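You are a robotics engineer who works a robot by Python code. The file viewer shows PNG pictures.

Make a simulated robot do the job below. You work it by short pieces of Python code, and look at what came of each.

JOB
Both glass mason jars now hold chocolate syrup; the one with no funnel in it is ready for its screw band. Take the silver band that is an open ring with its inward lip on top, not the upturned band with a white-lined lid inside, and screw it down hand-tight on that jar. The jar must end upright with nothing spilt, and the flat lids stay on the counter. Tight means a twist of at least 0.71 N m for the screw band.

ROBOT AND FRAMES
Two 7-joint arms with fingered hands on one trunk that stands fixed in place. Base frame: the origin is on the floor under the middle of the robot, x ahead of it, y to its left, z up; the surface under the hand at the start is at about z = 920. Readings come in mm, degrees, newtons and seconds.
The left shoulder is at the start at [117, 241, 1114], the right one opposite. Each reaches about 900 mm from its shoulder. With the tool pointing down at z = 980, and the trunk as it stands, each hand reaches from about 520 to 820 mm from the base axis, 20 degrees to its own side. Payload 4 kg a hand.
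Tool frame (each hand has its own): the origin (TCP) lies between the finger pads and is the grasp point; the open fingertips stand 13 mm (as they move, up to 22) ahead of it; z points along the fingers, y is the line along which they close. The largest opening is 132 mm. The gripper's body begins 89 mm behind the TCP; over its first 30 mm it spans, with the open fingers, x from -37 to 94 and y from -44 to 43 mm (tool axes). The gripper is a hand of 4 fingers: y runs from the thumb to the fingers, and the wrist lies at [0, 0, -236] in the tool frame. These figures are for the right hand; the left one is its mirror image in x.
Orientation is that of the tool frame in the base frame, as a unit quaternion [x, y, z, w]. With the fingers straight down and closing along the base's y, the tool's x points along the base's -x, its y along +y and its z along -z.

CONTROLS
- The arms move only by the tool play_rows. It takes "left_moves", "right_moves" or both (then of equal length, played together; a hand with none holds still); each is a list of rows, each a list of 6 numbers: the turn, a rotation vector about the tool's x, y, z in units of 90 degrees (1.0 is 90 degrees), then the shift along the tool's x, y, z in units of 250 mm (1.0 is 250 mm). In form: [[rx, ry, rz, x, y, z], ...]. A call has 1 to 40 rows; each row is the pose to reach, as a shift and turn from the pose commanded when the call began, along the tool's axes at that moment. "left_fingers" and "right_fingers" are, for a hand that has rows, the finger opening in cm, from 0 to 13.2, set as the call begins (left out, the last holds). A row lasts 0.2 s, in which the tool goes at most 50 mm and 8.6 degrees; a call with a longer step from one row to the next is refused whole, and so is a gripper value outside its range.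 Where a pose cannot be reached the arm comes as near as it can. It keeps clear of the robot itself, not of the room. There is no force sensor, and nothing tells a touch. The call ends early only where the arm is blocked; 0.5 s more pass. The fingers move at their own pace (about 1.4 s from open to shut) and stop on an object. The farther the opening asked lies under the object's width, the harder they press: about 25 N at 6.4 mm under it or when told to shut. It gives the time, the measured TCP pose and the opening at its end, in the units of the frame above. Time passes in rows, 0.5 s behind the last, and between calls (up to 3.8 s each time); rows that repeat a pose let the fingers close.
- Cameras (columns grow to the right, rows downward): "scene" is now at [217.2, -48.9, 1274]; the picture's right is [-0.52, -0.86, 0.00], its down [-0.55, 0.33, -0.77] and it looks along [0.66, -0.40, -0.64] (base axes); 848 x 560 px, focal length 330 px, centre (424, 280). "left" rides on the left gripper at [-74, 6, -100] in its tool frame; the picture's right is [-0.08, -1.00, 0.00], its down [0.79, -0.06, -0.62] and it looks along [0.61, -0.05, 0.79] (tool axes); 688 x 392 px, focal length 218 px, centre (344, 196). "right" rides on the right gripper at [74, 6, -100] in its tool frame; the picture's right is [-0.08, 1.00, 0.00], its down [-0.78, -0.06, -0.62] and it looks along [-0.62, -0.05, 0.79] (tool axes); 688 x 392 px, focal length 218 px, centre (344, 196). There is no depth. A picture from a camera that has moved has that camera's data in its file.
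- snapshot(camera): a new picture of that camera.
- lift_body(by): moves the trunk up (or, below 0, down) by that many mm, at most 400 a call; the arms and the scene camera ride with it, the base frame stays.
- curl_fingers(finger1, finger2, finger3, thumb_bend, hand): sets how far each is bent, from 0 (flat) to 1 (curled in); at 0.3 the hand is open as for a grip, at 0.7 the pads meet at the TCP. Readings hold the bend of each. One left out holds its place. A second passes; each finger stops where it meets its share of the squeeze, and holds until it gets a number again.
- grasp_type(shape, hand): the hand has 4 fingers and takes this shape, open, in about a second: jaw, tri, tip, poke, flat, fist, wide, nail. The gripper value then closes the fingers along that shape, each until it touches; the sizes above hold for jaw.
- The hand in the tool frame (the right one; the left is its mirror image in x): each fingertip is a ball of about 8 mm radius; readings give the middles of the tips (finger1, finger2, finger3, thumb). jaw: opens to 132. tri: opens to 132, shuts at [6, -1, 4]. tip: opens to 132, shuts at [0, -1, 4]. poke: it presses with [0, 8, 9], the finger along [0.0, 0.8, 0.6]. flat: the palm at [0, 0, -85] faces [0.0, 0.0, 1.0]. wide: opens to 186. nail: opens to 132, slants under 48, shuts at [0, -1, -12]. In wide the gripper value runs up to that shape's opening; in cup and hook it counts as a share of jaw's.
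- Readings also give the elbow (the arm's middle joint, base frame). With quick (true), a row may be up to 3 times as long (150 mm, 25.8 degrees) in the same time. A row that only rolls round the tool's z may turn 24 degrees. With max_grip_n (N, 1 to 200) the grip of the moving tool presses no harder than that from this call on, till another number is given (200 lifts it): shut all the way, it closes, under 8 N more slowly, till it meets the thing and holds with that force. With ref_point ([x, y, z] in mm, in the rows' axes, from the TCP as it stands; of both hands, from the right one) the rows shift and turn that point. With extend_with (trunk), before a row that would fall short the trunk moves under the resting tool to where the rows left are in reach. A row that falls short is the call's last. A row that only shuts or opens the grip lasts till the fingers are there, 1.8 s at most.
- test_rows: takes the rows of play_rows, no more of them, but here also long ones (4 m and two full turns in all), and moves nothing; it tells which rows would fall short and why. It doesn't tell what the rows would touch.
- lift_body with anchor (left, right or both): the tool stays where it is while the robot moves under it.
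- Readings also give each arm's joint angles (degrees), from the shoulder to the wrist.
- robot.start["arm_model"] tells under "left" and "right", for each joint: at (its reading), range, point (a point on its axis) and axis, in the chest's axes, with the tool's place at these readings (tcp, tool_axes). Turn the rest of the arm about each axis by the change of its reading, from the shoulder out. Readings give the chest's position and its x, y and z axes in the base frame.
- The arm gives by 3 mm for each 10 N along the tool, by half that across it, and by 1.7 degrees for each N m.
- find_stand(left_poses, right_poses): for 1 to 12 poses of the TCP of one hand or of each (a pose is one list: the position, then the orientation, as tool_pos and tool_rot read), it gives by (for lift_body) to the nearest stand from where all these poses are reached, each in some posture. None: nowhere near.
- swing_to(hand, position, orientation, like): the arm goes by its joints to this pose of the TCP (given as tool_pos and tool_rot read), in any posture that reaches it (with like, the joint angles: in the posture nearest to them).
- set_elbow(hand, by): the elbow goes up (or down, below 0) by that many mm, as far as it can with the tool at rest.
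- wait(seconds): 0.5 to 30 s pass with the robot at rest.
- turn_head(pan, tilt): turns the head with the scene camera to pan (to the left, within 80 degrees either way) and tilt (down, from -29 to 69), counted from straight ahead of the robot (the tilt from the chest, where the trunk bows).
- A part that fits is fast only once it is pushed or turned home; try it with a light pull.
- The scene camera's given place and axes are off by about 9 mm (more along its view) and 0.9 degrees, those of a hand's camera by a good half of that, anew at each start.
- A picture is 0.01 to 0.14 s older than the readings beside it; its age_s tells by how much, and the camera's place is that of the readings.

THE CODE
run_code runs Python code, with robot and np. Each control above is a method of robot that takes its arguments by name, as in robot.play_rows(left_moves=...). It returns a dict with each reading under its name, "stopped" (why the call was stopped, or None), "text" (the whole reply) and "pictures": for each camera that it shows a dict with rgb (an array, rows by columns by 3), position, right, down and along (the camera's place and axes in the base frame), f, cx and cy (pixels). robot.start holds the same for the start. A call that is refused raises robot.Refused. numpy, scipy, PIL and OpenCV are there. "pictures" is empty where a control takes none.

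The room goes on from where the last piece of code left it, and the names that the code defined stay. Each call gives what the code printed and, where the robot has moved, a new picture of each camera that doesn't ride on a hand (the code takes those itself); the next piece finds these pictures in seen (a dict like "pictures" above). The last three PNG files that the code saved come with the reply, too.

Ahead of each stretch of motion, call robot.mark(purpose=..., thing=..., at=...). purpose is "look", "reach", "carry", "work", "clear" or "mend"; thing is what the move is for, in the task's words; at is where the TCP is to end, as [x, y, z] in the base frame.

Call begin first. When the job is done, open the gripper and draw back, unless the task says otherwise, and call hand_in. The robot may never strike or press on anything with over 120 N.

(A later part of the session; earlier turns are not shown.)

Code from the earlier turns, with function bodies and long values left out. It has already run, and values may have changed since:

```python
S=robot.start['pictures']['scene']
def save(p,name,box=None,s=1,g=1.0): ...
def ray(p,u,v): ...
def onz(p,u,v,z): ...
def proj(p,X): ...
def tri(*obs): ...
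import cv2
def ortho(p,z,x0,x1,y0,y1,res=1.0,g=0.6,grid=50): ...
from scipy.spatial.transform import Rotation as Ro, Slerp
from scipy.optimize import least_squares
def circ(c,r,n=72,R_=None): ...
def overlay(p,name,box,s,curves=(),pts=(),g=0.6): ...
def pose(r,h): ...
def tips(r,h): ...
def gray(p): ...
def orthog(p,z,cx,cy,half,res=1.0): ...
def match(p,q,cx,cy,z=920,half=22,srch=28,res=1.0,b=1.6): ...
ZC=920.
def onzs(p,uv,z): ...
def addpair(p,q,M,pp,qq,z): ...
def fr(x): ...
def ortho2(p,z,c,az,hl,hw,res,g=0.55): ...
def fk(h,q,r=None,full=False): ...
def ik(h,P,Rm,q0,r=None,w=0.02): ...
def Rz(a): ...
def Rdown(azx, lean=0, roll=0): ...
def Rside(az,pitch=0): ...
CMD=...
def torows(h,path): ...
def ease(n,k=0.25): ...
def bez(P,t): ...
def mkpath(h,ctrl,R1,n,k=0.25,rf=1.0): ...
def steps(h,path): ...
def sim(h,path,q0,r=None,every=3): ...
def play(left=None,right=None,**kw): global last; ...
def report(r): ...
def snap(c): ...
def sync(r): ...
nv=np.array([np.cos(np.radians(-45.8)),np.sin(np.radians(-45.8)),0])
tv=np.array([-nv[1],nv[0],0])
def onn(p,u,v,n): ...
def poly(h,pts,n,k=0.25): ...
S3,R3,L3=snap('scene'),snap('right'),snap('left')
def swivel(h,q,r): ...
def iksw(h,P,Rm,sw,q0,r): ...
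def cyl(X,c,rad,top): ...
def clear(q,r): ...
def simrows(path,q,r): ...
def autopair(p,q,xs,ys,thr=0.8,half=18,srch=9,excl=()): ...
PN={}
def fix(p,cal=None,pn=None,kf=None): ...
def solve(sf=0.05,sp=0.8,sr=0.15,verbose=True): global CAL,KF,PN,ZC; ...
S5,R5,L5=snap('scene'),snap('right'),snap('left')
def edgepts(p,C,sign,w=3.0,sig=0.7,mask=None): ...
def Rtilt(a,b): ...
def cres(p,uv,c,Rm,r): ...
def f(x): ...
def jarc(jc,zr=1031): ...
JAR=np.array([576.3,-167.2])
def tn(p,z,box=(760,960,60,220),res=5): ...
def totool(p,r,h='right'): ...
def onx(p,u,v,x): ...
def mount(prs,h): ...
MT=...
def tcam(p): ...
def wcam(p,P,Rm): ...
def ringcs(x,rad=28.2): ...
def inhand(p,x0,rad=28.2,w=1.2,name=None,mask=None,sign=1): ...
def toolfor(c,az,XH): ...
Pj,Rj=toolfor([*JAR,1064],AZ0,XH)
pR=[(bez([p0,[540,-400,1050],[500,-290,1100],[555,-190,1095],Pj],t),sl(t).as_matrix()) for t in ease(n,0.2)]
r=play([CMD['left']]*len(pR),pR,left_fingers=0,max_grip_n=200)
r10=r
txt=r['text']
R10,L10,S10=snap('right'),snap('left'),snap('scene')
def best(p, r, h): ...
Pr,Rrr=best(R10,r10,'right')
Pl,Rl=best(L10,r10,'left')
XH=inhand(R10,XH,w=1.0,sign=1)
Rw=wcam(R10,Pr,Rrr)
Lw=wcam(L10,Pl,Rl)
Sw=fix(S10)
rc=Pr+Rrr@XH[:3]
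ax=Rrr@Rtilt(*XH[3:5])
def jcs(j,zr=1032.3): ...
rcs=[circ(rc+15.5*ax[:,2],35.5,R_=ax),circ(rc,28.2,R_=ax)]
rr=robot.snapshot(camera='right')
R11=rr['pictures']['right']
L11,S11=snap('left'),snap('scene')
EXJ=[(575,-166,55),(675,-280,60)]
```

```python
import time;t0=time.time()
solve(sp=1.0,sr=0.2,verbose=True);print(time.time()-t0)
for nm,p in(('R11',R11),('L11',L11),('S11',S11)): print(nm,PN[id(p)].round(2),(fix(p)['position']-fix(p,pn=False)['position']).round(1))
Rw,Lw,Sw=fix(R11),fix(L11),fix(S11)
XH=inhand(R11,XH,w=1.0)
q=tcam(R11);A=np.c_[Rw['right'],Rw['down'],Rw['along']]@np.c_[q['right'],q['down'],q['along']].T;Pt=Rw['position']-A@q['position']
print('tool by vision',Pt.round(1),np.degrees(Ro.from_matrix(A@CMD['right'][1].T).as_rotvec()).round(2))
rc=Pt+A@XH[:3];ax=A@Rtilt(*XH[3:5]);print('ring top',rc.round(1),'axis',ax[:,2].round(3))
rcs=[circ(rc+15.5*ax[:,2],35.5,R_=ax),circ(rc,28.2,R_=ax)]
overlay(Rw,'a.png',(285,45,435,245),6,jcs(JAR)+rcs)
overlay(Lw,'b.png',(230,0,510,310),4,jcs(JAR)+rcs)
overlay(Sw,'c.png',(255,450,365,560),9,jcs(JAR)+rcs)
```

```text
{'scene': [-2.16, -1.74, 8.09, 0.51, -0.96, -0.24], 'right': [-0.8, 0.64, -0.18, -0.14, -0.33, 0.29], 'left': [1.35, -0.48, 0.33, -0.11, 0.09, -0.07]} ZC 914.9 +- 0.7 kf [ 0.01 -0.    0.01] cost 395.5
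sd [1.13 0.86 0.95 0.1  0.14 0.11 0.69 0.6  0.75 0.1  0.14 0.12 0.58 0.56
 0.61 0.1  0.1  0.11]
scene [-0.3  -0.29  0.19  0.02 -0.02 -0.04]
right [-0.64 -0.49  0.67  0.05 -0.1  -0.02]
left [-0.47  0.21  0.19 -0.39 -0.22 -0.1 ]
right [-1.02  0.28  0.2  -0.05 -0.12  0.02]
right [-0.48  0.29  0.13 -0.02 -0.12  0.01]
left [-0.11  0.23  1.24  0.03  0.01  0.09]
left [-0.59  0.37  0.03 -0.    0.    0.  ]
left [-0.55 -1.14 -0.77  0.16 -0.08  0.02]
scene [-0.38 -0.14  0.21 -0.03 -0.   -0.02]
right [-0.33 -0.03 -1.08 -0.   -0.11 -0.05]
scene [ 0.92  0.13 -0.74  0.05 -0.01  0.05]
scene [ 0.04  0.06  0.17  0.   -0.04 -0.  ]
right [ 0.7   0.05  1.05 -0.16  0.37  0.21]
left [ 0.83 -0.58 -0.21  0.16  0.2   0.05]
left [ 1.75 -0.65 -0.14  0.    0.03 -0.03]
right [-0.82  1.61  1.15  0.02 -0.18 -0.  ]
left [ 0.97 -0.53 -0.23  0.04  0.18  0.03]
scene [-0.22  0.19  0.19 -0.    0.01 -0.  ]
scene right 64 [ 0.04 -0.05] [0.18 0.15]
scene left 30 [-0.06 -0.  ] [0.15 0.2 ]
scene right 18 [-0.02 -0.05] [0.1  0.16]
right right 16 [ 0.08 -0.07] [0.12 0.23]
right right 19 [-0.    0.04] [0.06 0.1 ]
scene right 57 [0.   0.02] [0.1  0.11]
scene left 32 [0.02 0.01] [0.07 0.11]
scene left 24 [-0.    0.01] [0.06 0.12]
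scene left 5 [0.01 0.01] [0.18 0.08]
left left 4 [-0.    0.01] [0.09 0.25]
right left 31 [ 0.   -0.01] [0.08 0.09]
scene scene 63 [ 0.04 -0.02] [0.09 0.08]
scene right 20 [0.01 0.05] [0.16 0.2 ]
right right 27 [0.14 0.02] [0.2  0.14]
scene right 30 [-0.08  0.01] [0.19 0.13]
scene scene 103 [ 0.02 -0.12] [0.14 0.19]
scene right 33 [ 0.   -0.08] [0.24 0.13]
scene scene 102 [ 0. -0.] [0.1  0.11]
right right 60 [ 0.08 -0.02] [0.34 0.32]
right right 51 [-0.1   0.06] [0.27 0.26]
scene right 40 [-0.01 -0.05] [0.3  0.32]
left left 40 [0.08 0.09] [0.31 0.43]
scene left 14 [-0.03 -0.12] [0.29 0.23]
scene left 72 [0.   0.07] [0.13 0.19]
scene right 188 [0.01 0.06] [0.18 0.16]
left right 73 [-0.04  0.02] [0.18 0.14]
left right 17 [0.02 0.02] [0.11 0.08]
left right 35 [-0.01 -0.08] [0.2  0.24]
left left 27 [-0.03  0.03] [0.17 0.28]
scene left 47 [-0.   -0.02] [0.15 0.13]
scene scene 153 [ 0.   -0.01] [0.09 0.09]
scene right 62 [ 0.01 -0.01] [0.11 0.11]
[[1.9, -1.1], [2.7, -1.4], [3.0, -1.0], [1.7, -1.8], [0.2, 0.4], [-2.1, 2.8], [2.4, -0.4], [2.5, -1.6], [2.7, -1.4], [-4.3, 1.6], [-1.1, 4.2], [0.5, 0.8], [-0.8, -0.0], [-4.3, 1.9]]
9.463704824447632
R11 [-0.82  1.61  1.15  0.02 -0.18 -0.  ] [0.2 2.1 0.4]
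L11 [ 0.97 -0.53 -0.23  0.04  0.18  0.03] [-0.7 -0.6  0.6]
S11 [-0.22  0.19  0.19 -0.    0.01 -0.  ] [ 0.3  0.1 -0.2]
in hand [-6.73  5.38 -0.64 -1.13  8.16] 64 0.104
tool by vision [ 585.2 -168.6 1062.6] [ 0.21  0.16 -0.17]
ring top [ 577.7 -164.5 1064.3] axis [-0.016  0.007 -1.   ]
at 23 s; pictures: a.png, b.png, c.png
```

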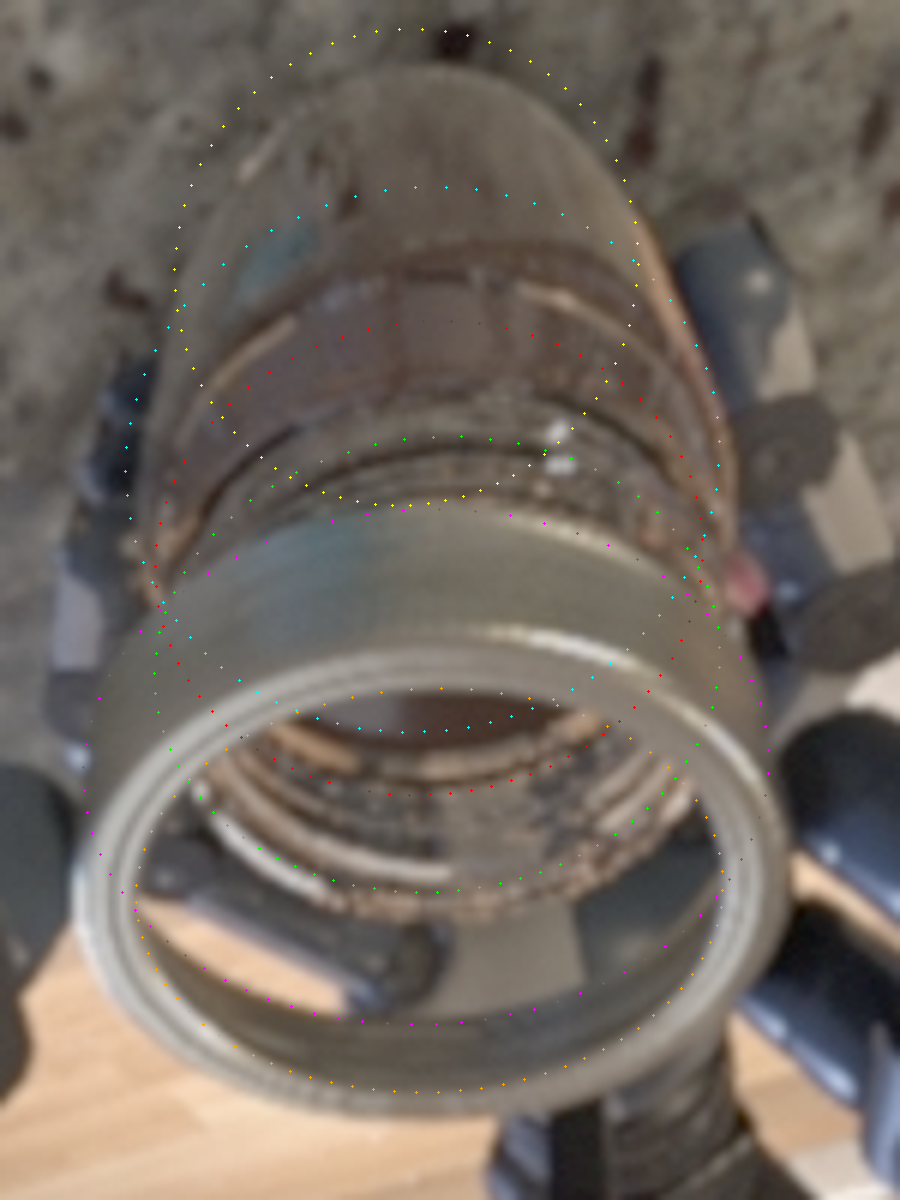

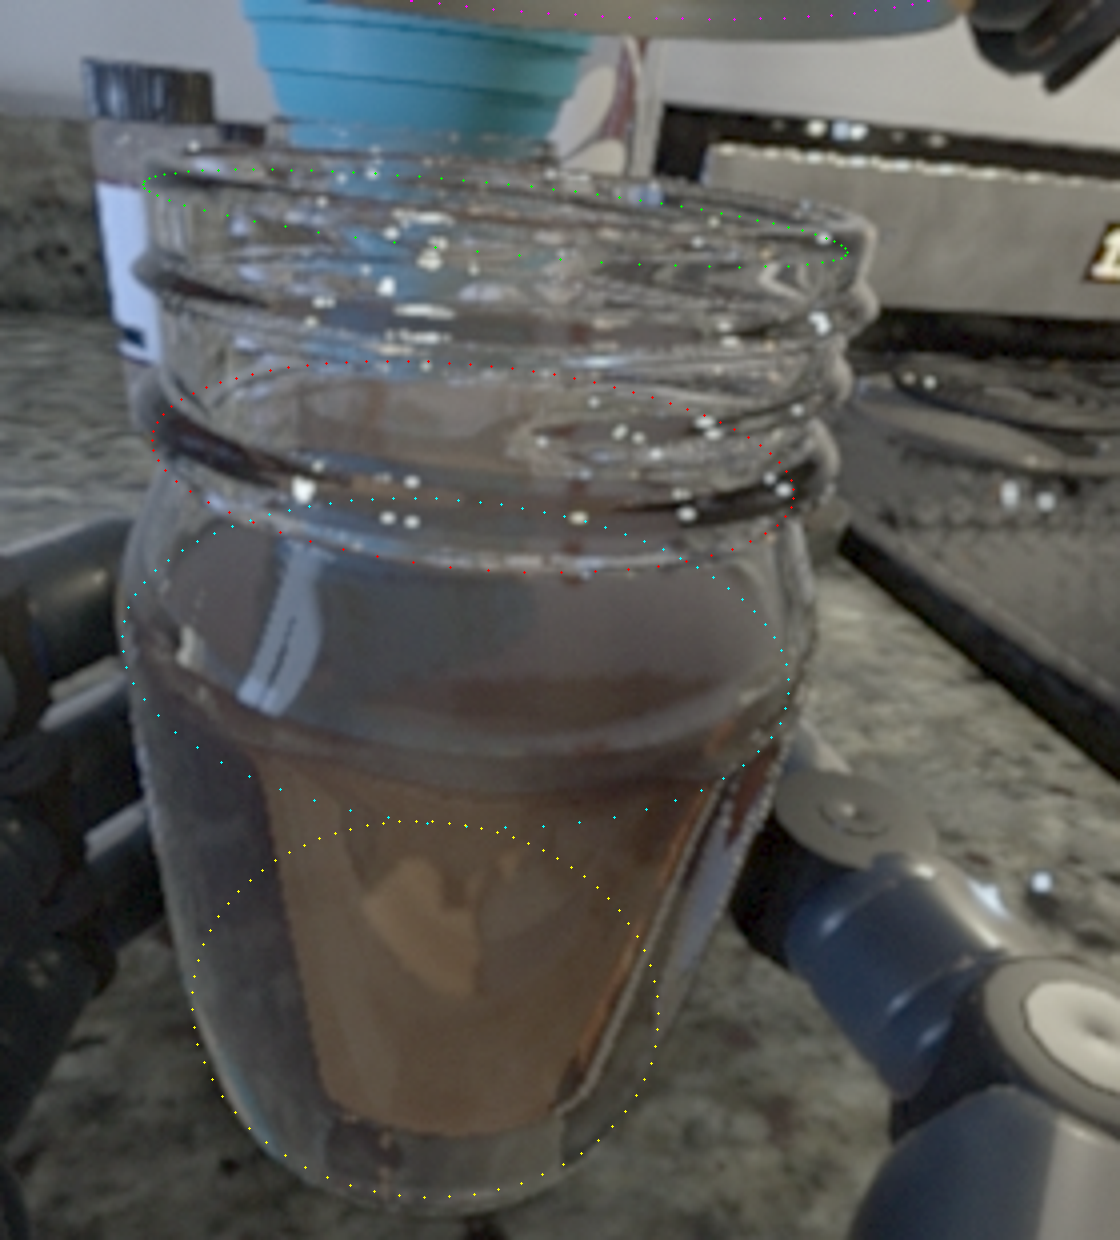

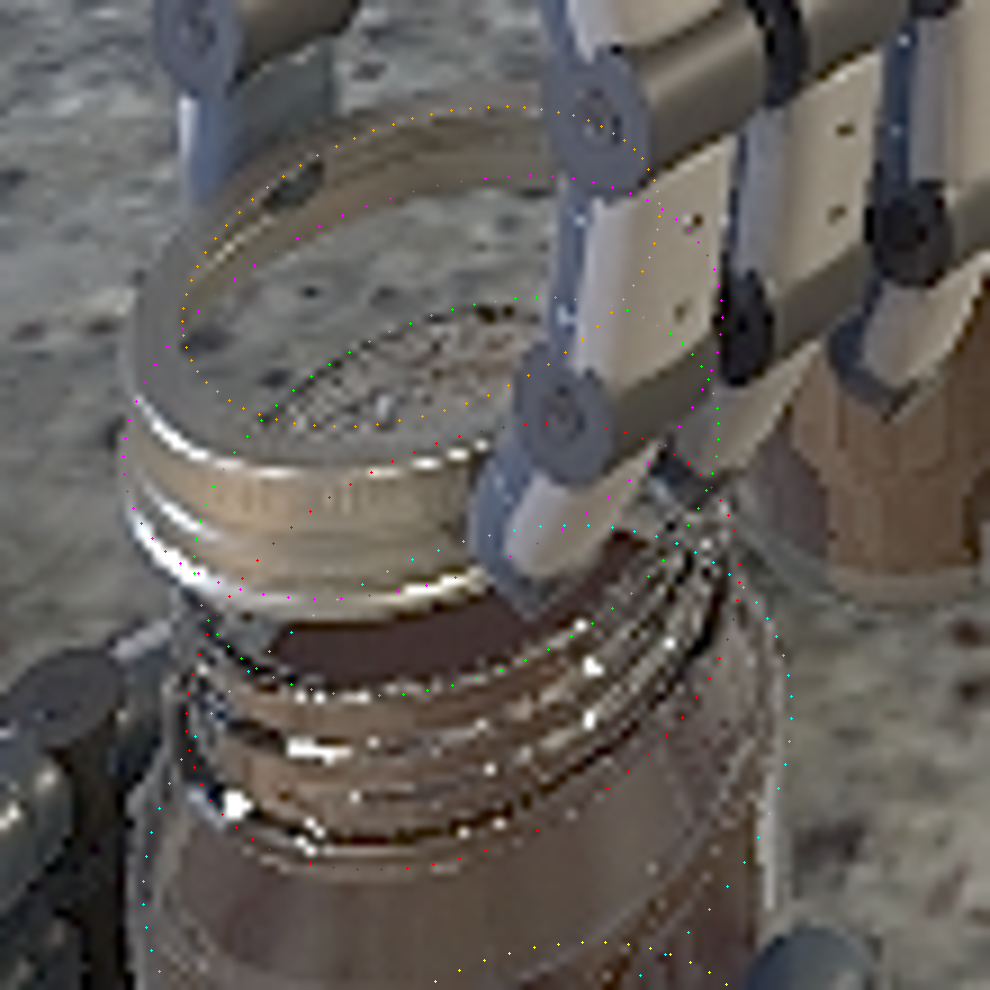

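```python
fl=lambda P:np.array(P,float)/4+[230,0];frr=lambda P:np.array(P,float)/6+[285,45];fs_=lambda P:np.array(P,float)/9+[255,450]
def sil(p,uv,c,r):
    out=[]
    for u,v in uv:
        o,d=ray(p,u,v);d2=d[:2]/np.linalg.norm(d[:2]);w=np.array(c)-o[:2];out.append(abs(d2[0]*w[1]-d2[1]*w[0])-r)
    return np.array(out)
def cpx(p,uv,c,Rm,r):
    C=proj(p,circ(c,r,720,Rm));D=np.linalg.norm(uv[:,None]-C[None],axis=2);k=D.argmin(1)%720
    T=C[(k+1)%720]-C[(k-1)%720];T/=np.linalg.norm(T,axis=1)[:,None];e=uv-C[k]
    X=circ(c,r,720,Rm)[k];dep=(X-p['position'])@p['along']
    return (T[:,0]*e[:,1]-T[:,1]*e[:,0])*dep/p['f']
I3=np.eye(3)
def fj(x):
    c=x[:2];zr,rn,rb=x[2:5];r=[]
    r.append(sil(Lw,fl([[148,180],[878,240]]),c,rn))
    r.append(sil(Lw,fl([[135,760],[160,900],[195,1020],[785,780],[735,900],[685,1010]]),c,rb))
    r.append(sil(Rw,frr([[178,290],[150,420],[615,175],[680,285],[725,400]]),c,rb))
    r.append(sil(Sw,fs_([[128,850],[130,950],[785,720],[775,880]]),c,rb)*0.6)
    r.append(cpx(Lw,fl([[250,148],[400,152],[600,175],[800,205]]),[*c,zr],I3,rn-1))
    r.append(cpx(Rw,frr([[300,897],[380,918],[450,920],[540,905],[620,870],[690,808]]),[*c,zr-0.3],I3,rn-0.3))
    r.append(cpx(Sw,fs_([[265,418],[330,362],[400,322],[490,306]]),[*c,zr-0.3],I3,rn-0.3)*0.6)
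    r.append(cpx(Sw,fs_([[335,697],[430,686],[500,665],[585,625]]),[*c,zr-0.3],I3,rn-0.8)*0.6)
    return np.concatenate(r)
s=least_squares(fj,[576,-167,1033,32,40],diff_step=1e-5);XJ=s.x;print('jar',XJ.round(2),s.fun.round(1))
uvin=edgepts(tcam(R11),ringcs(XH)[0],1,w=1.0)
def frg(x):
    c=x[:3];Rm=Rtilt(*x[3:5]);ri,ro,h=x[5:8];b=c-h*Rm[:,2];r=[]
    r.append(cpx(Rw,uvin,c,Rm,ri)*0.7)
    r.append(cpx(Rw,frr([[250,545],[340,512],[440,503],[540,515],[640,560]]),b+0.7*Rm[:,2],Rm,ro))
    r.append(cpx(Rw,frr([[210,955],[300,1005],[420,1023],[540,1010],[650,960]]),b+0.3*Rm[:,2],Rm,ro-1.5))
    r.append(cpx(Lw,fl([[400,8],[500,25],[650,37],[800,38],[900,30],[950,18]]),b,Rm,ro-0.7))
    r.append(cpx(Sw,fs_([[200,290],[260,215],[340,160],[440,125],[530,118]]),c,Rm,ri)*0.6)
    r.append(cpx(Sw,fs_([[140,535],[190,585],[260,615],[330,622],[410,612],[470,592]]),b+0.5*Rm[:,2],Rm,ro)*0.6)
    r.append(cpx(Sw,fs_([[175,440],[230,465],[300,471],[380,468],[430,460]]),c-0.4*Rm[:,2],Rm,ro-2)*0.4)
    return np.concatenate(r)
s=least_squares(frg,[577.5,-164.5,1064,0.01,0.01,28.2,35.5,16],diff_step=None,x_scale=1,loss='soft_l1',f_scale=0.3,jac='3-point');XR=s.x;print('ring',XR.round(2),s.fun[len(uvin):].round(1))
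print('ring - jar',(XR[:2]-XJ[:2]).round(1),'gap',XR[2]-XR[7]-XJ[2])
Rm=Rtilt(*XR[3:5]);cs=[circ([*XJ[:2],XJ[2]],XJ[3]),circ([*XJ[:2],985],XJ[4]),circ(XR[:3],XR[5],R_=Rm),circ(XR[:3]-XR[7]*Rm[:,2],XR[6],R_=Rm)]
overlay(Rw,'a.png',(285,45,435,245),6,cs)
overlay(Lw,'b.png',(230,0,510,200),4,cs)
overlay(Sw,'c.png',(255,450,365,560),9,cs)
```

```text
jar [ 573.78 -164.86 1034.78   31.65   39.38] [-0.8 -0.1  0.4  0.5 -1.2  0.4  0.1 -0.7  0.3  0.3 -1.4  1.1  0.7 -0.3
  0.   0.2 -0.9 -0.4 -0.  -0.5 -0.5  0.8  0.4  0.1  0.1  0.3  0.2 -0.5
 -0.1  0.4 -0.1 -0.2 -0.4 -0.3  0.1]
ring [ 5.77330e+02 -1.63900e+02  1.06355e+03  8.40000e-01  1.20000e+00
  2.82700e+01  3.64200e+01  1.60400e+01] [-0.   0.2  0.  -0.  -0.5 -1.  -0.   0.1  0.6  0.7  1.1  0.3 -0.  -0.2
 -0.3 -0.3 -1.  -1.  -0.6 -0.3 -0.  -0.8 -0.3  0.2  0.5  0.5  0.3 -0.2
 -0.2 -0.4 -0.3 -0.2]
ring - jar [3.6 1. ] gap 12.732672707058555
at 23 s; pictures: a.png, b.png, c.png
```

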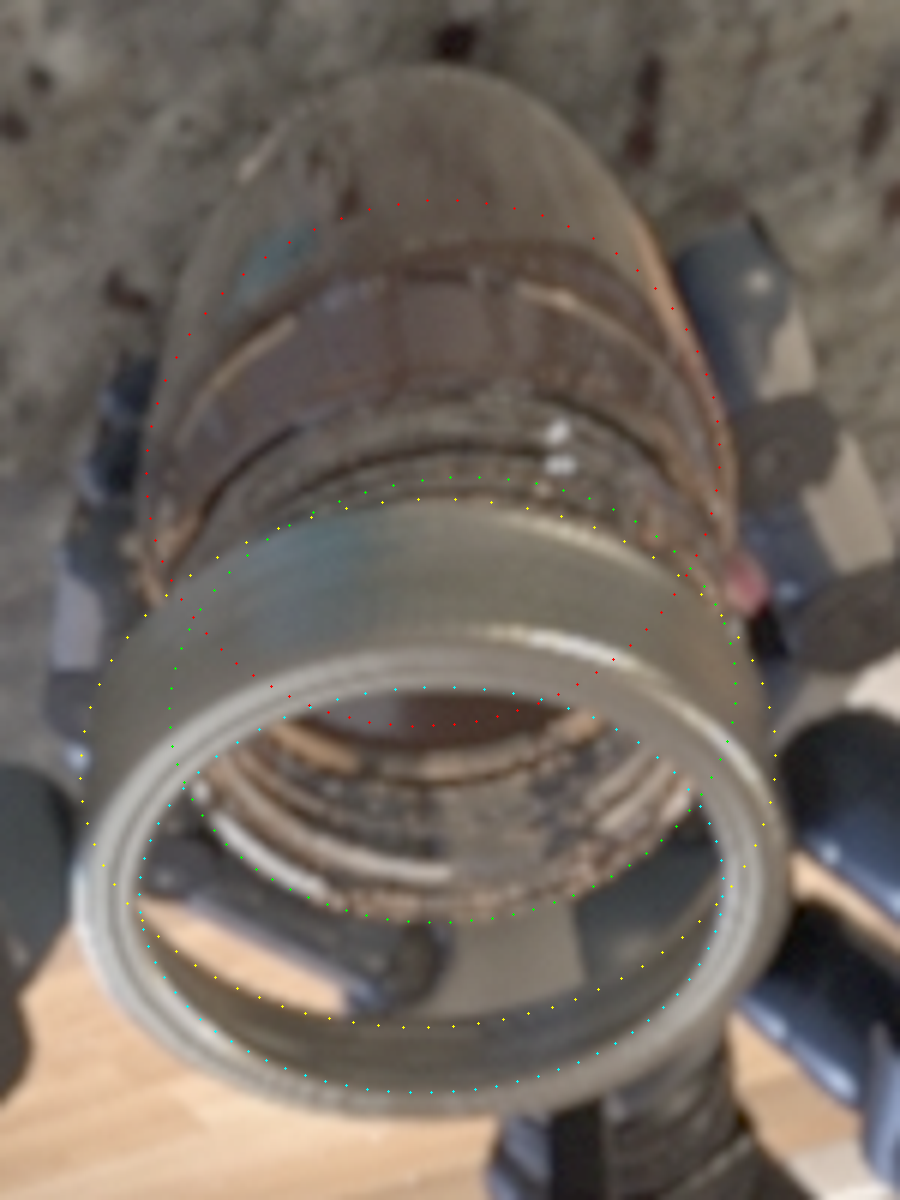

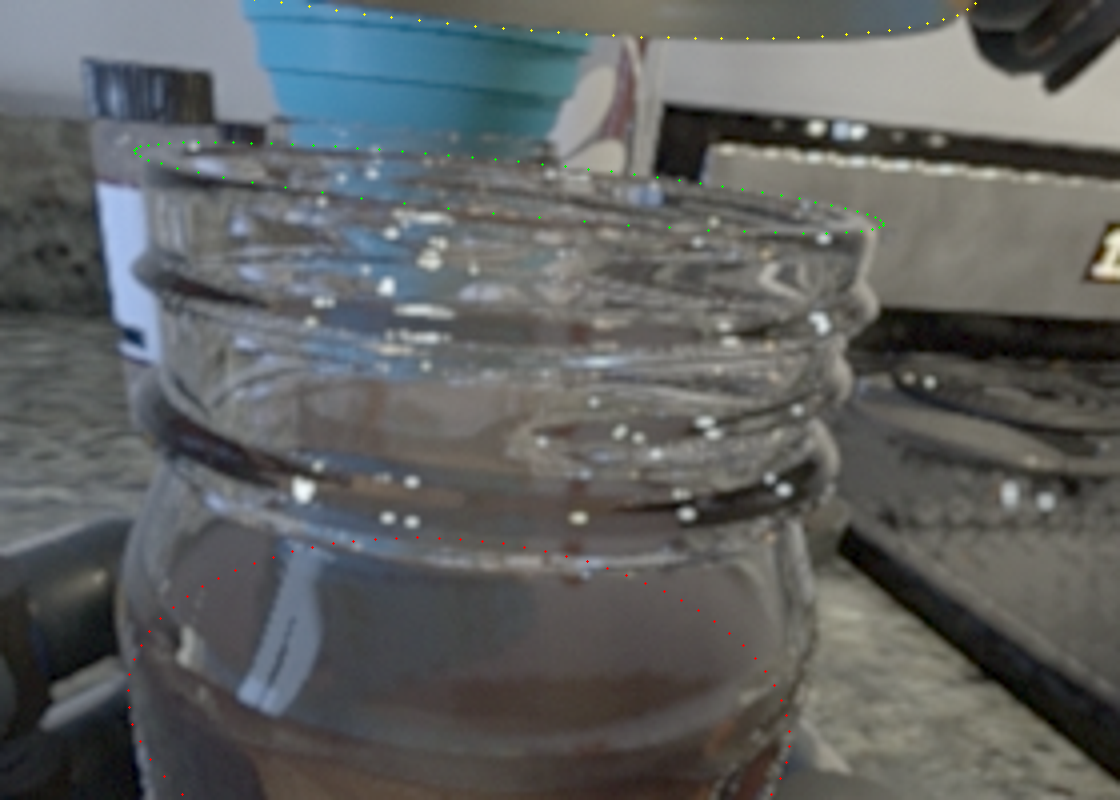

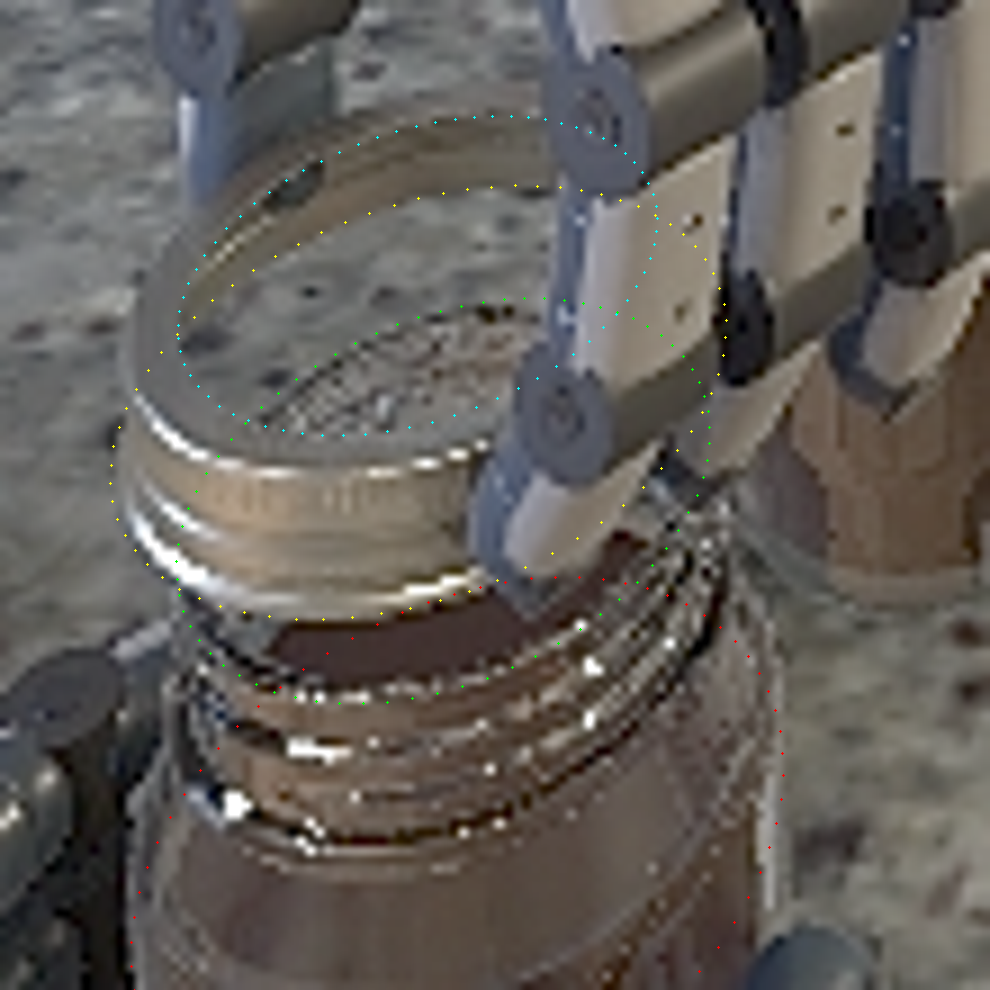

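```python
Pc,Rc=CMD['right']
ntool=Rc.T@(-Rtilt(0.55,0.95)[:,2]);XH=np.array([-6.9,5.0,-0.8,-np.degrees(np.arcsin(ntool[1])),np.degrees(np.arcsin(ntool[0]))]);print(XH,Rtilt(*XH[3:5])[:,2],ntool)
OFF=XR[:3]-(Pc+Rc@XH[:3]);print('vision - command',OFF)
ZR=XJ[2];HB=16.0;AZ0=296
C0=np.array([XJ[0]+0.2,XJ[1],ZR+HB+2.5])-OFF
P,Rm=toolfor(C0,AZ0,XH);print(P)
pR=mkpath('right',[P+[0,0,5],P],Rm,4)
robot.mark(purpose='carry',thing='silver screw band',at=P.round(1).tolist())
r=play(right=pR);r12=r
R12,L12,S12=snap('right'),snap('left'),snap('scene')
def reloc(p,ref,xs,ys,half=12,thr=0.78):
    # locate one picture's camera from the counter, against already located pictures
    PN.pop(id(p),None);pf=fix(p);obs=[]
    for q in ref:
        qf=fix(q);M=[]
        for x in xs:
            for y in ys:
                X=np.array([x,y,0])
                if X@nv<445 or X@tv<130 or any(np.hypot(x-a,y-b)<c for a,b,c in EXJ): continue
                if not orthog(pf,ZC,x,y,half+8)[1]: continue
                m=match(qf,pf,x,y,ZC,half,8)
                if m and thr<m[0]<0.9999: M.append((x,y,m[1],m[2]))
        if len(M)<4: continue
        M=np.array(M);M=M[np.linalg.norm(M[:,2:]-np.median(M[:,2:],0),axis=1)<2.5]
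        obs.append((M[:,:2],proj(pf,np.c_[M[:,:2]+M[:,2:],np.full(len(M),ZC)])))
    W=np.vstack([o[0] for o in obs]);U=np.vstack([o[1] for o in obs])
    s=least_squares(lambda e:np.r_[((onzs(fix(p,pn={id(p):e}),U,ZC)[:,:2]-W)/(0.25*np.sqrt(max(len(W),10)/12))).ravel(),e/[1.5,1.5,1.5,.25,.25,.25]],np.zeros(6),loss='soft_l1',f_scale=1.5)
    PN[id(p)]=s.x;print(p['cam'],len(W),s.x.round(2));return fix(p)
gx,gy=range(470,800,14),range(-330,100,14)
Rw=reloc(R12,[R11,S],gx,gy);Lw=reloc(L12,[L11],gx,gy);Sw=reloc(S12,[S11],range(470,1000,30),range(-450,300,30),18,0.85)
def toolvis(p):
    w=fix(p);q=tcam(p);A=np.c_[w['right'],w['down'],w['along']]@np.c_[q['right'],q['down'],q['along']].T;return w['position']-A@q['position'],A
P11,A11=toolvis(R11);RH=A11.T@(XR[:3]-P11);AH=A11.T@Rtilt(*XR[3:5])
Pt,A=toolvis(R12);rc=Pt+A@RH;ax=A@AH;print('ring',rc.round(1),ax[:,2].round(3),'minus jar',(rc-XJ[:3]).round(1))
cs=[circ([*XJ[:2],XJ[2]],XJ[3]),circ([*XJ[:2],985],XJ[4]),circ(rc,XR[5],R_=ax),circ(rc-XR[7]*ax[:,2],XR[6],R_=ax)]
overlay(Rw,'a.png',(285,45,435,245),6,cs)
overlay(Lw,'b.png',(230,0,510,200),4,cs)
overlay(Sw,'c.png',(255,450,365,560),9,cs)
```

```text
[-6.9         5.         -0.8        -1.14718797  7.76239765] [0.1350563  0.01995968 0.99063687] [0.13506533 0.02002087 0.9906344 ]
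vision - command [ 0.31952262  3.31826165 -0.68037779]
[ 581.1292019  -172.02668852 1052.3319599 ]
t 24.2 stopped None
left [ 577.1 -167.5  964.9] dpos [ 0.8 -0.3  0.9] drot [ 0.11 -0.15 -0.27] open 69.4 q [99.4, 18.6, 68.2, 111.8, -34.6, 44.9, 28.3] elbow [445.8, 324.7, 1076.4]
   tips [[-23.4, 41.9, 5.1], [0.4, 42.2, 4.9], [22.8, 41.5, 5.7], [-0.2, -45.8, 2.8]] [0.5, 0.5, 0.5, 0.49]
right [ 580.8 -171.4 1052.5] dpos [-0.3  0.6  0.2] drot [ 0.02  0.12 -0.19] open 79.4 q [141.1, 35.7, 64.1, 90.6, -53.9, -83.8, -158.9] elbow [356.4, -416.7, 1286.5]
   tips [[22.9, 54.2, 5.2], [-0.6, 45.1, 7.4], [-22.6, 42.9, 6.9], [-0.7, -37.7, 5.5]] [0.42, 0.47, 0.49, 0.56]
right 359 [-0.52  0.7   0.84  0.01 -0.23 -0.12]
left 239 [ 0.78 -0.55 -0.4   0.03  0.16 -0.02]
scene 113 [-0.35  0.01 -0.1  -0.    0.02 -0.01]
ring [ 573.6 -166.  1052.9] [ 0.003 -0.005  1.   ] minus jar [-0.2 -1.1 18.1]
at 24 s; pictures: scene, a.png, b.png, c.png
```

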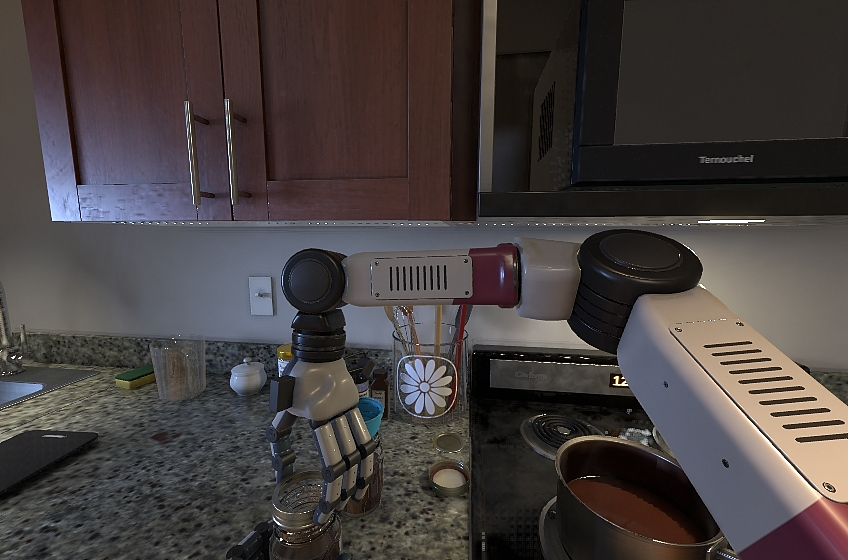

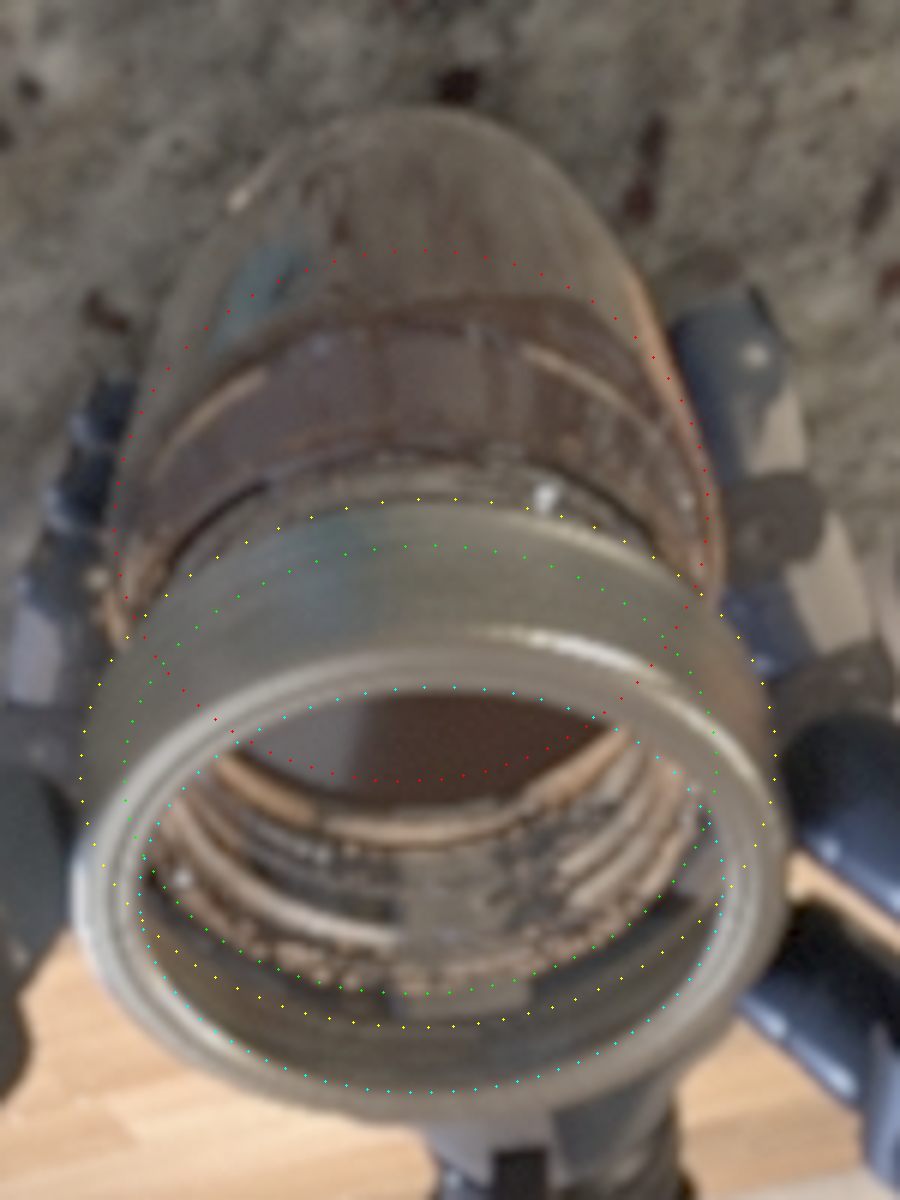

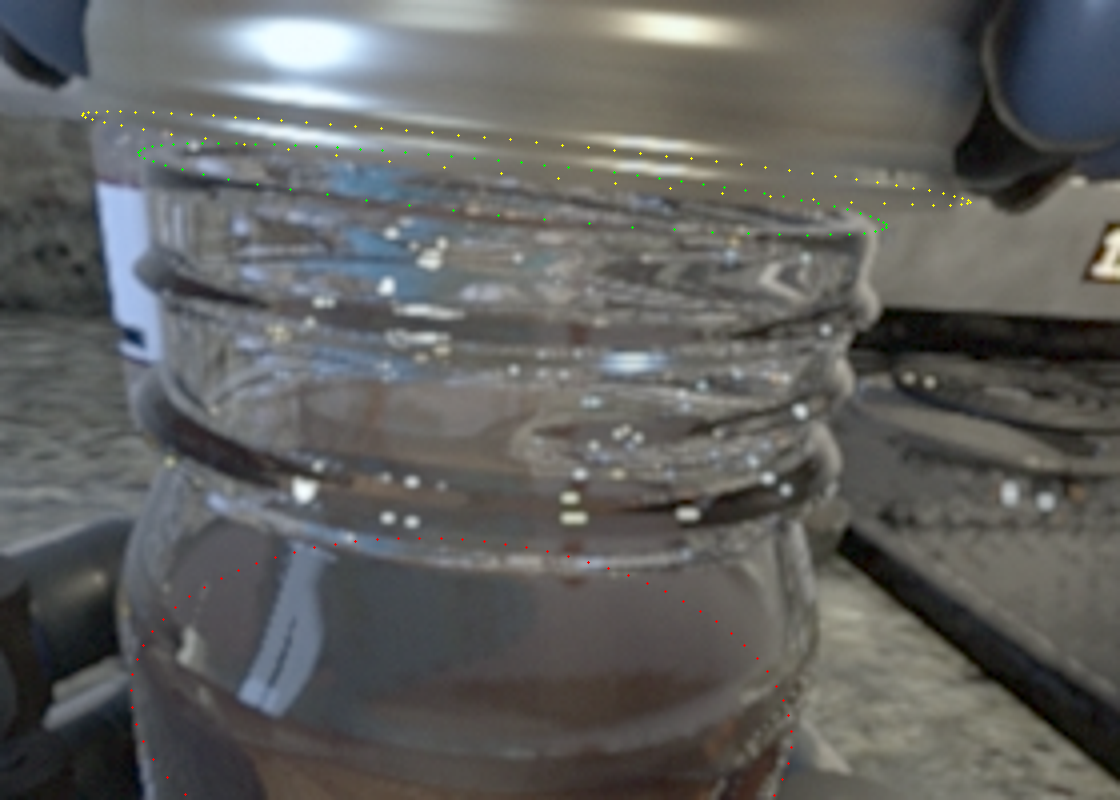

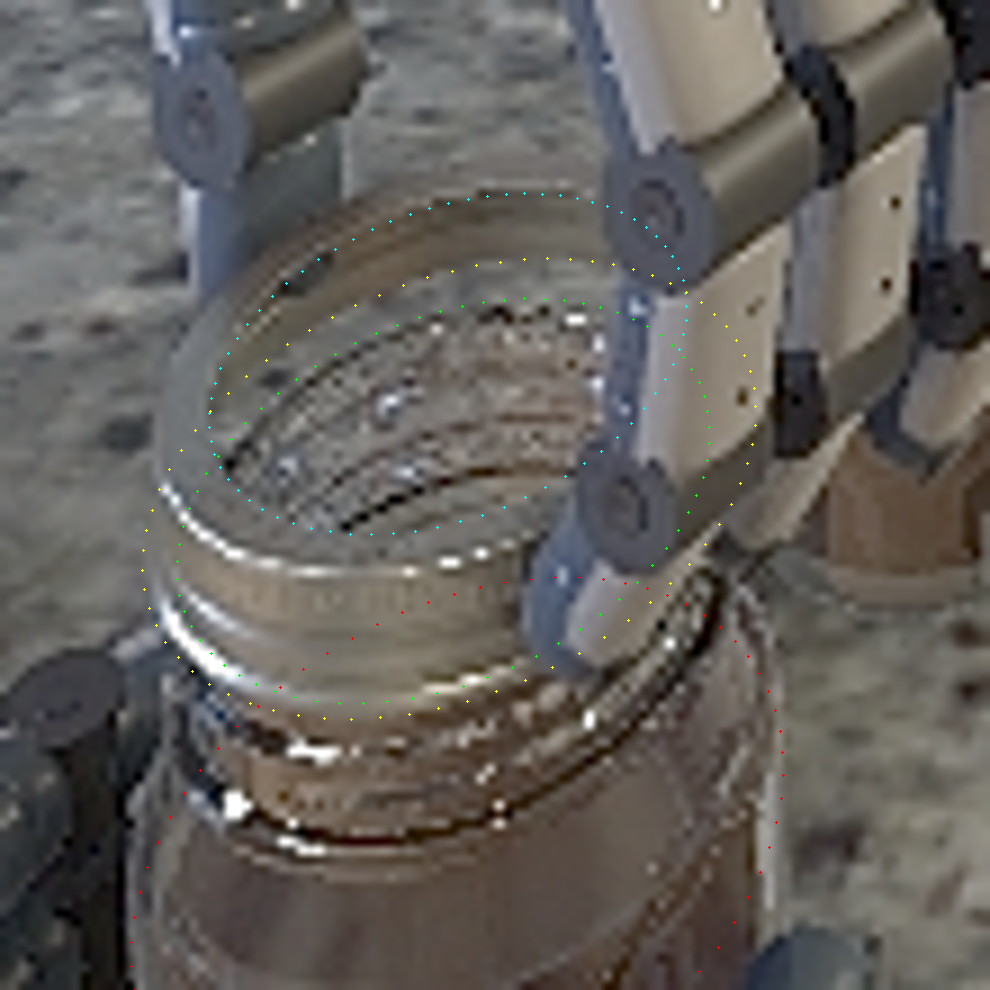

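```python
C1=C0+[0.4,0.8,-11]
P,Rm=toolfor(C1,AZ0,XH)
p0=CMD['right'][0]
pR=[(p0+np.array([0.4,0.8,0])*min(1,2*a)+[0,0,-11*b],Rm) for a,b in((0.5,0.15),(1,0.4),(1,0.65),(1,0.85),(1,1))]
robot.mark(purpose='carry',thing='silver screw band',at=P.round(1).tolist())
r=play(right=pR);r13=r
def look(r,names=('a.png','b.png')):
    Rp,Lp,Sp=snap('right'),snap('left'),snap('scene')
    i1=overlay(Lp,None,(230,0,510,170),4,g=0.7);i1.save(names[0])
    overlay(tcam(Rp),names[1],(240,60,480,260),4.5,[circ(RH,28.2,R_=AH)],g=0.7)
    return Rp,Lp,Sp
R13,L13,S13=look(r)
Lw=reloc(L13,[L11],gx,gy)
overlay(Lw,'c.png',(230,0,510,170),4,[circ([*XJ[:2],z],36.4) for z in(ZR-5,ZR-10,ZR-15)])
```

```text
t 25.4 stopped None
left [ 576.9 -167.4  965. ] dpos [ 0.6 -0.2  1. ] drot [ 0.07 -0.04 -0.02] open 69.4 q [99.7, 18.6, 68.2, 112.0, -34.4, 45.0, 28.1] elbow [445.3, 321.8, 1077.2]
   tips [[-23.4, 41.9, 5.1], [0.4, 42.2, 4.9], [22.8, 41.5, 5.7], [-0.2, -45.8, 2.8]] [0.5, 0.5, 0.5, 0.49]
right [ 581.  -171.2 1043. ] dpos [-0.5  0.   1.7] drot [-0.02  0.28 -0.17] open 79.3 q [140.2, 36.0, 64.4, 91.4, -54.8, -83.2, -158.2] elbow [361.3, -423.0, 1278.9]
   tips [[22.9, 54.2, 5.2], [-0.6, 45.1, 7.4], [-22.6, 42.9, 6.9], [-0.7, -37.7, 5.5]] [0.42, 0.47, 0.49, 0.56]
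left 223 [ 0.82 -0.65 -0.26  0.03  0.15 -0.04]
at 25 s; pictures: scene, a.png, b.png, c.png
```

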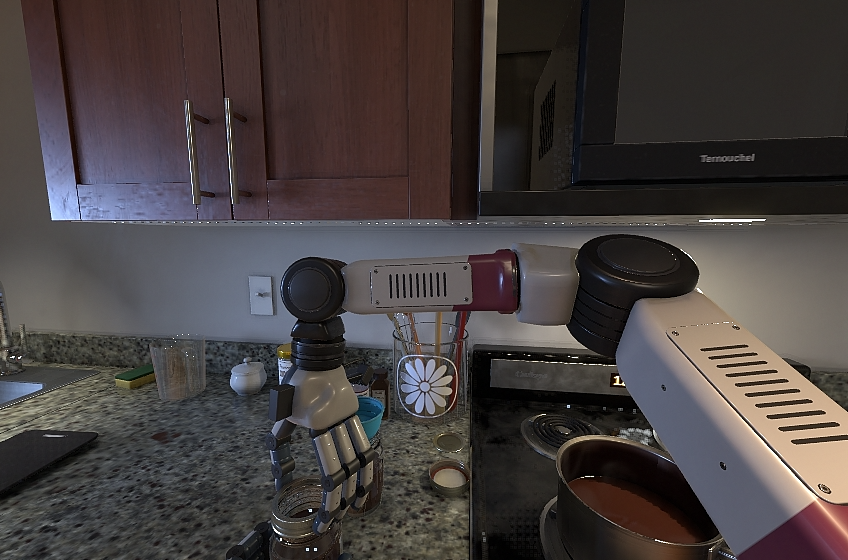

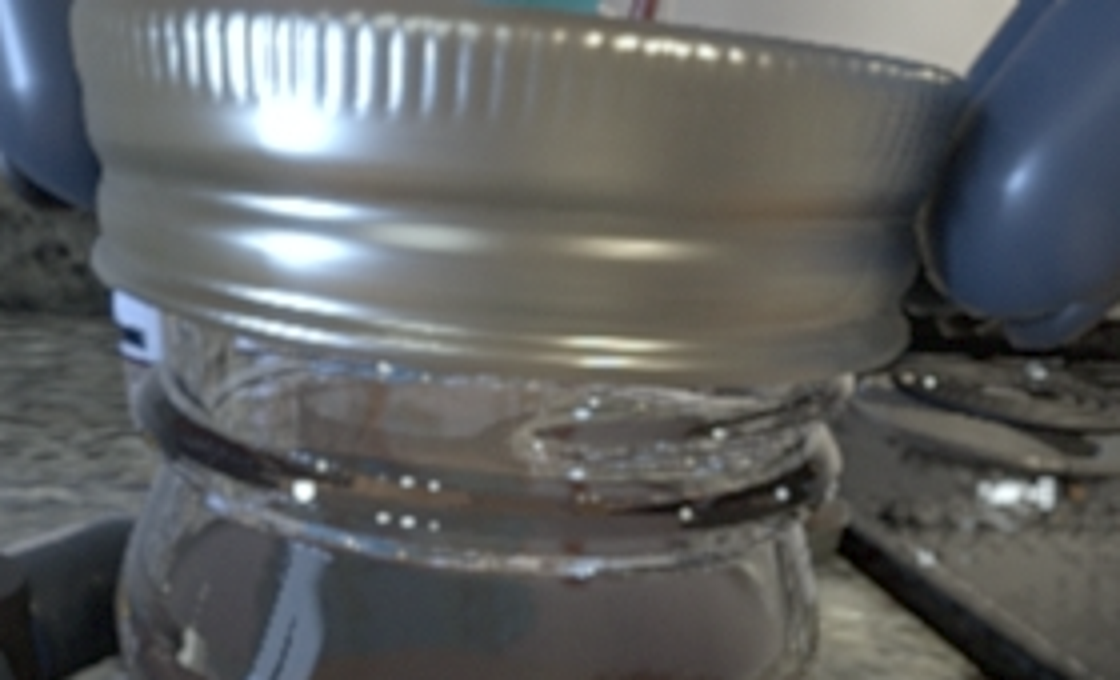

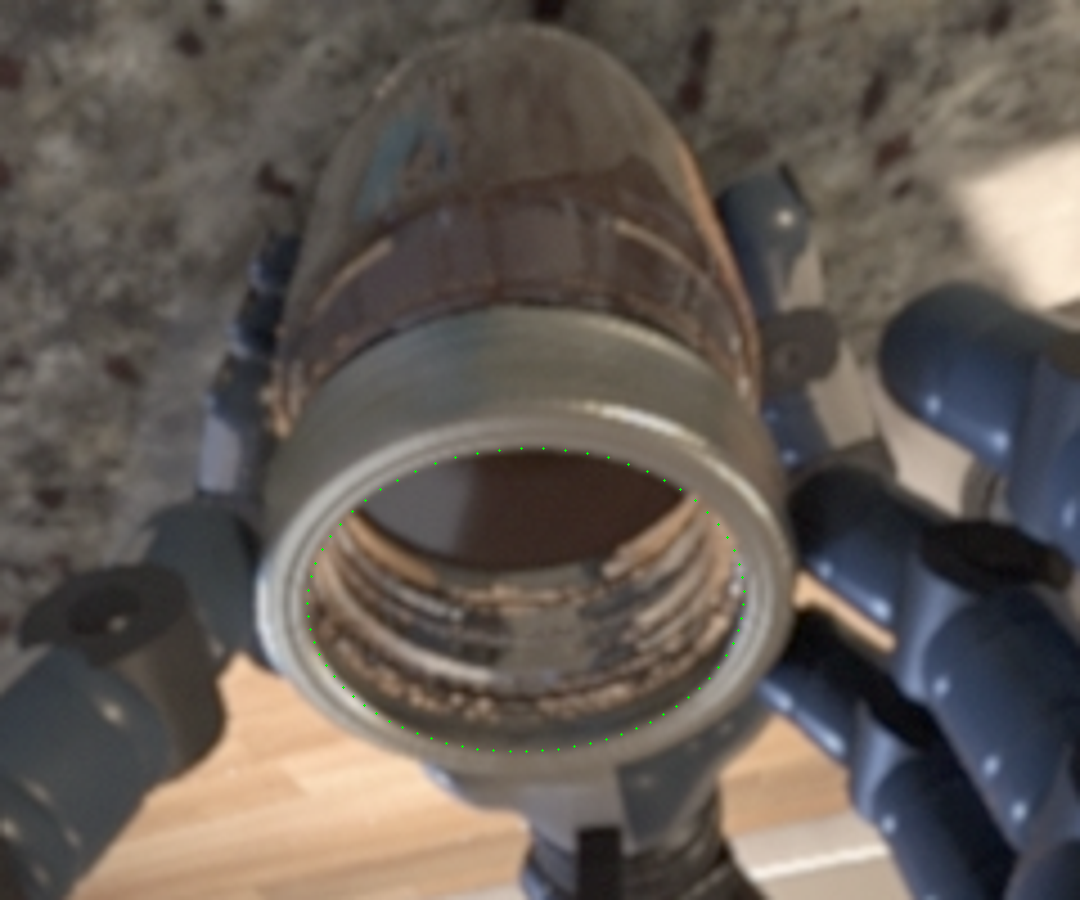

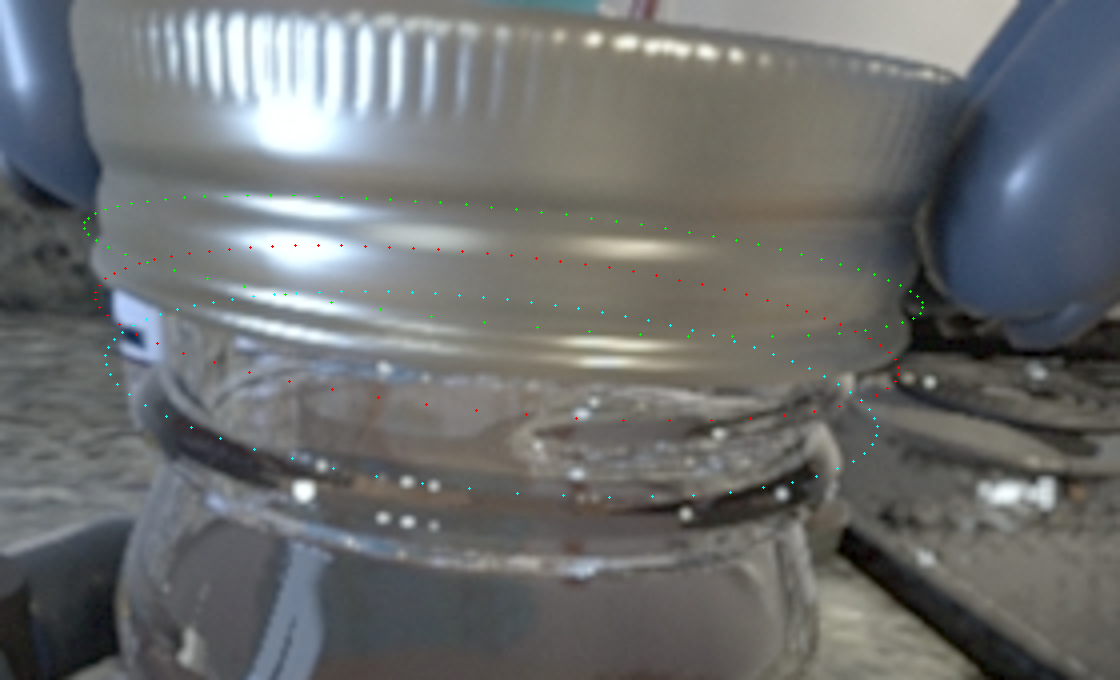

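```python
PITCH=6.35
def turn(c,az,deg,XH,step=8.5,extra=0):
    n=int(np.ceil(deg/step));A=list(np.arange(1,n+1)*deg/n)
    return [toolfor(np.array(c)-[0,0,PITCH*a/360+extra*min(1,a/30)],az-a,XH) for a in A]
pR=turn(C1,AZ0,170,XH,extra=0.5);print(steps('right',pR))
t=robot.test_rows(right_moves=torows('right',pR))['text'];print(t)
q=np.array(r13['right_joint angles'])
for i,(p,Rm) in enumerate(pR):
    q,e=ik('right',p,Rm,q,r13)
    if i%4==3: print(np.round(q),round(e,1),clear(q,r13)[4])
assert t.startswith('every row')
robot.mark(purpose='work',thing='silver screw band',at=pR[-1][0].round(1).tolist())
r=play(right=pR);r14=r;txt=r['text'];print(txt[txt.find('right_elbow'):])
R14,L14,S14=look(r)
Lw=reloc(L14,[L11],gx,gy)
overlay(Lw,'a.png',(230,0,510,170),4,[circ([*XJ[:2],z],36.4) for z in(ZR-5,ZR-10,ZR-15)],g=0.7)
save(L14,'c.png',None,2,0.7)
```

```text
(np.float64(1.2791495509336808), np.float64(8.500000000000014))
every row is in reach
right fingertips at the last pose, as now bent (base frame): [[597.0, -115.0, 1029.0], [603.0, -139.0, 1030.0], [615.0, -159.0, 1033.0], [536.0, -188.0, 1033.0]]
[ 146.   37.   58.   97.  -55.  -76. -123.] 0.0 {'cab': 95, 'pot': 229, 'fun': 37, 'hold': 283}
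[152.  35.  51. 102. -55. -70. -88.] 0.0 {'cab': 103, 'pot': 217, 'fun': 19, 'hold': 283}
[158.  30.  45. 104. -53. -66. -53.] 0.0 {'cab': 125, 'pot': 252, 'fun': 37, 'hold': 295}
[162.  22.  38. 103. -48. -64. -22.] 0.0 {'cab': 157, 'pot': 236, 'fun': 77, 'hold': 322}
[163.  14.  32.  99. -39. -64.   6.] 0.0 {'cab': 174, 'pot': 249, 'fun': 67, 'hold': 340}
t 29.8 stopped None
left [ 577.3 -167.7  965.8] dpos [ 1.  -0.5  1.8] drot [ 0.11 -0.15 -0.27] open 69.4 q [99.5, 18.5, 68.2, 111.6, -34.6, 44.7, 28.4] elbow [446.8, 323.8, 1079.4]
   tips [[-23.4, 41.9, 5.1], [0.4, 42.2, 4.9], [22.2, 41.2, 4.7], [-0.2, -45.8, 2.8]] [0.5, 0.5, 0.5, 0.49]
right [ 565.8 -164.6 1037.6] dpos [-0.2  0.3 -0.2] drot [ 0.31 -0.3   0.18] open 77.8 q [162.9, 14.4, 33.0, 99.4, -39.6, -64.4, 6.6] elbow [310.5, -308.0, 1393.3]
   tips [[22.9, 54.2, 5.2], [0.1, 46.9, 6.8], [-23.1, 44.4, 6.5], [0.2, -37.1, 6.3]] [0.42, 0.46, 0.48, 0.57]
right_elbow: [310.5, -308.0, 1393.3]
right joints allow a turn about the tool's z of: [180.0, -200.0]
trunk travel left (down, up): [-134.0, 218.0]
chest position: [93.5, 0.7, 1123.6]
chest axes: [[0.9689, 0.0, -0.2473], [0.0, 1.0, -0.0001], [0.2473, 0.0001, 0.9689]]
head pan, tilt: [-38.1, 8.1]
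left 196 [-0.76 -1.83 -0.26 -0.12 -0.02  0.  ]
at 30 s; pictures: scene, b.png, a.png, c.png
```

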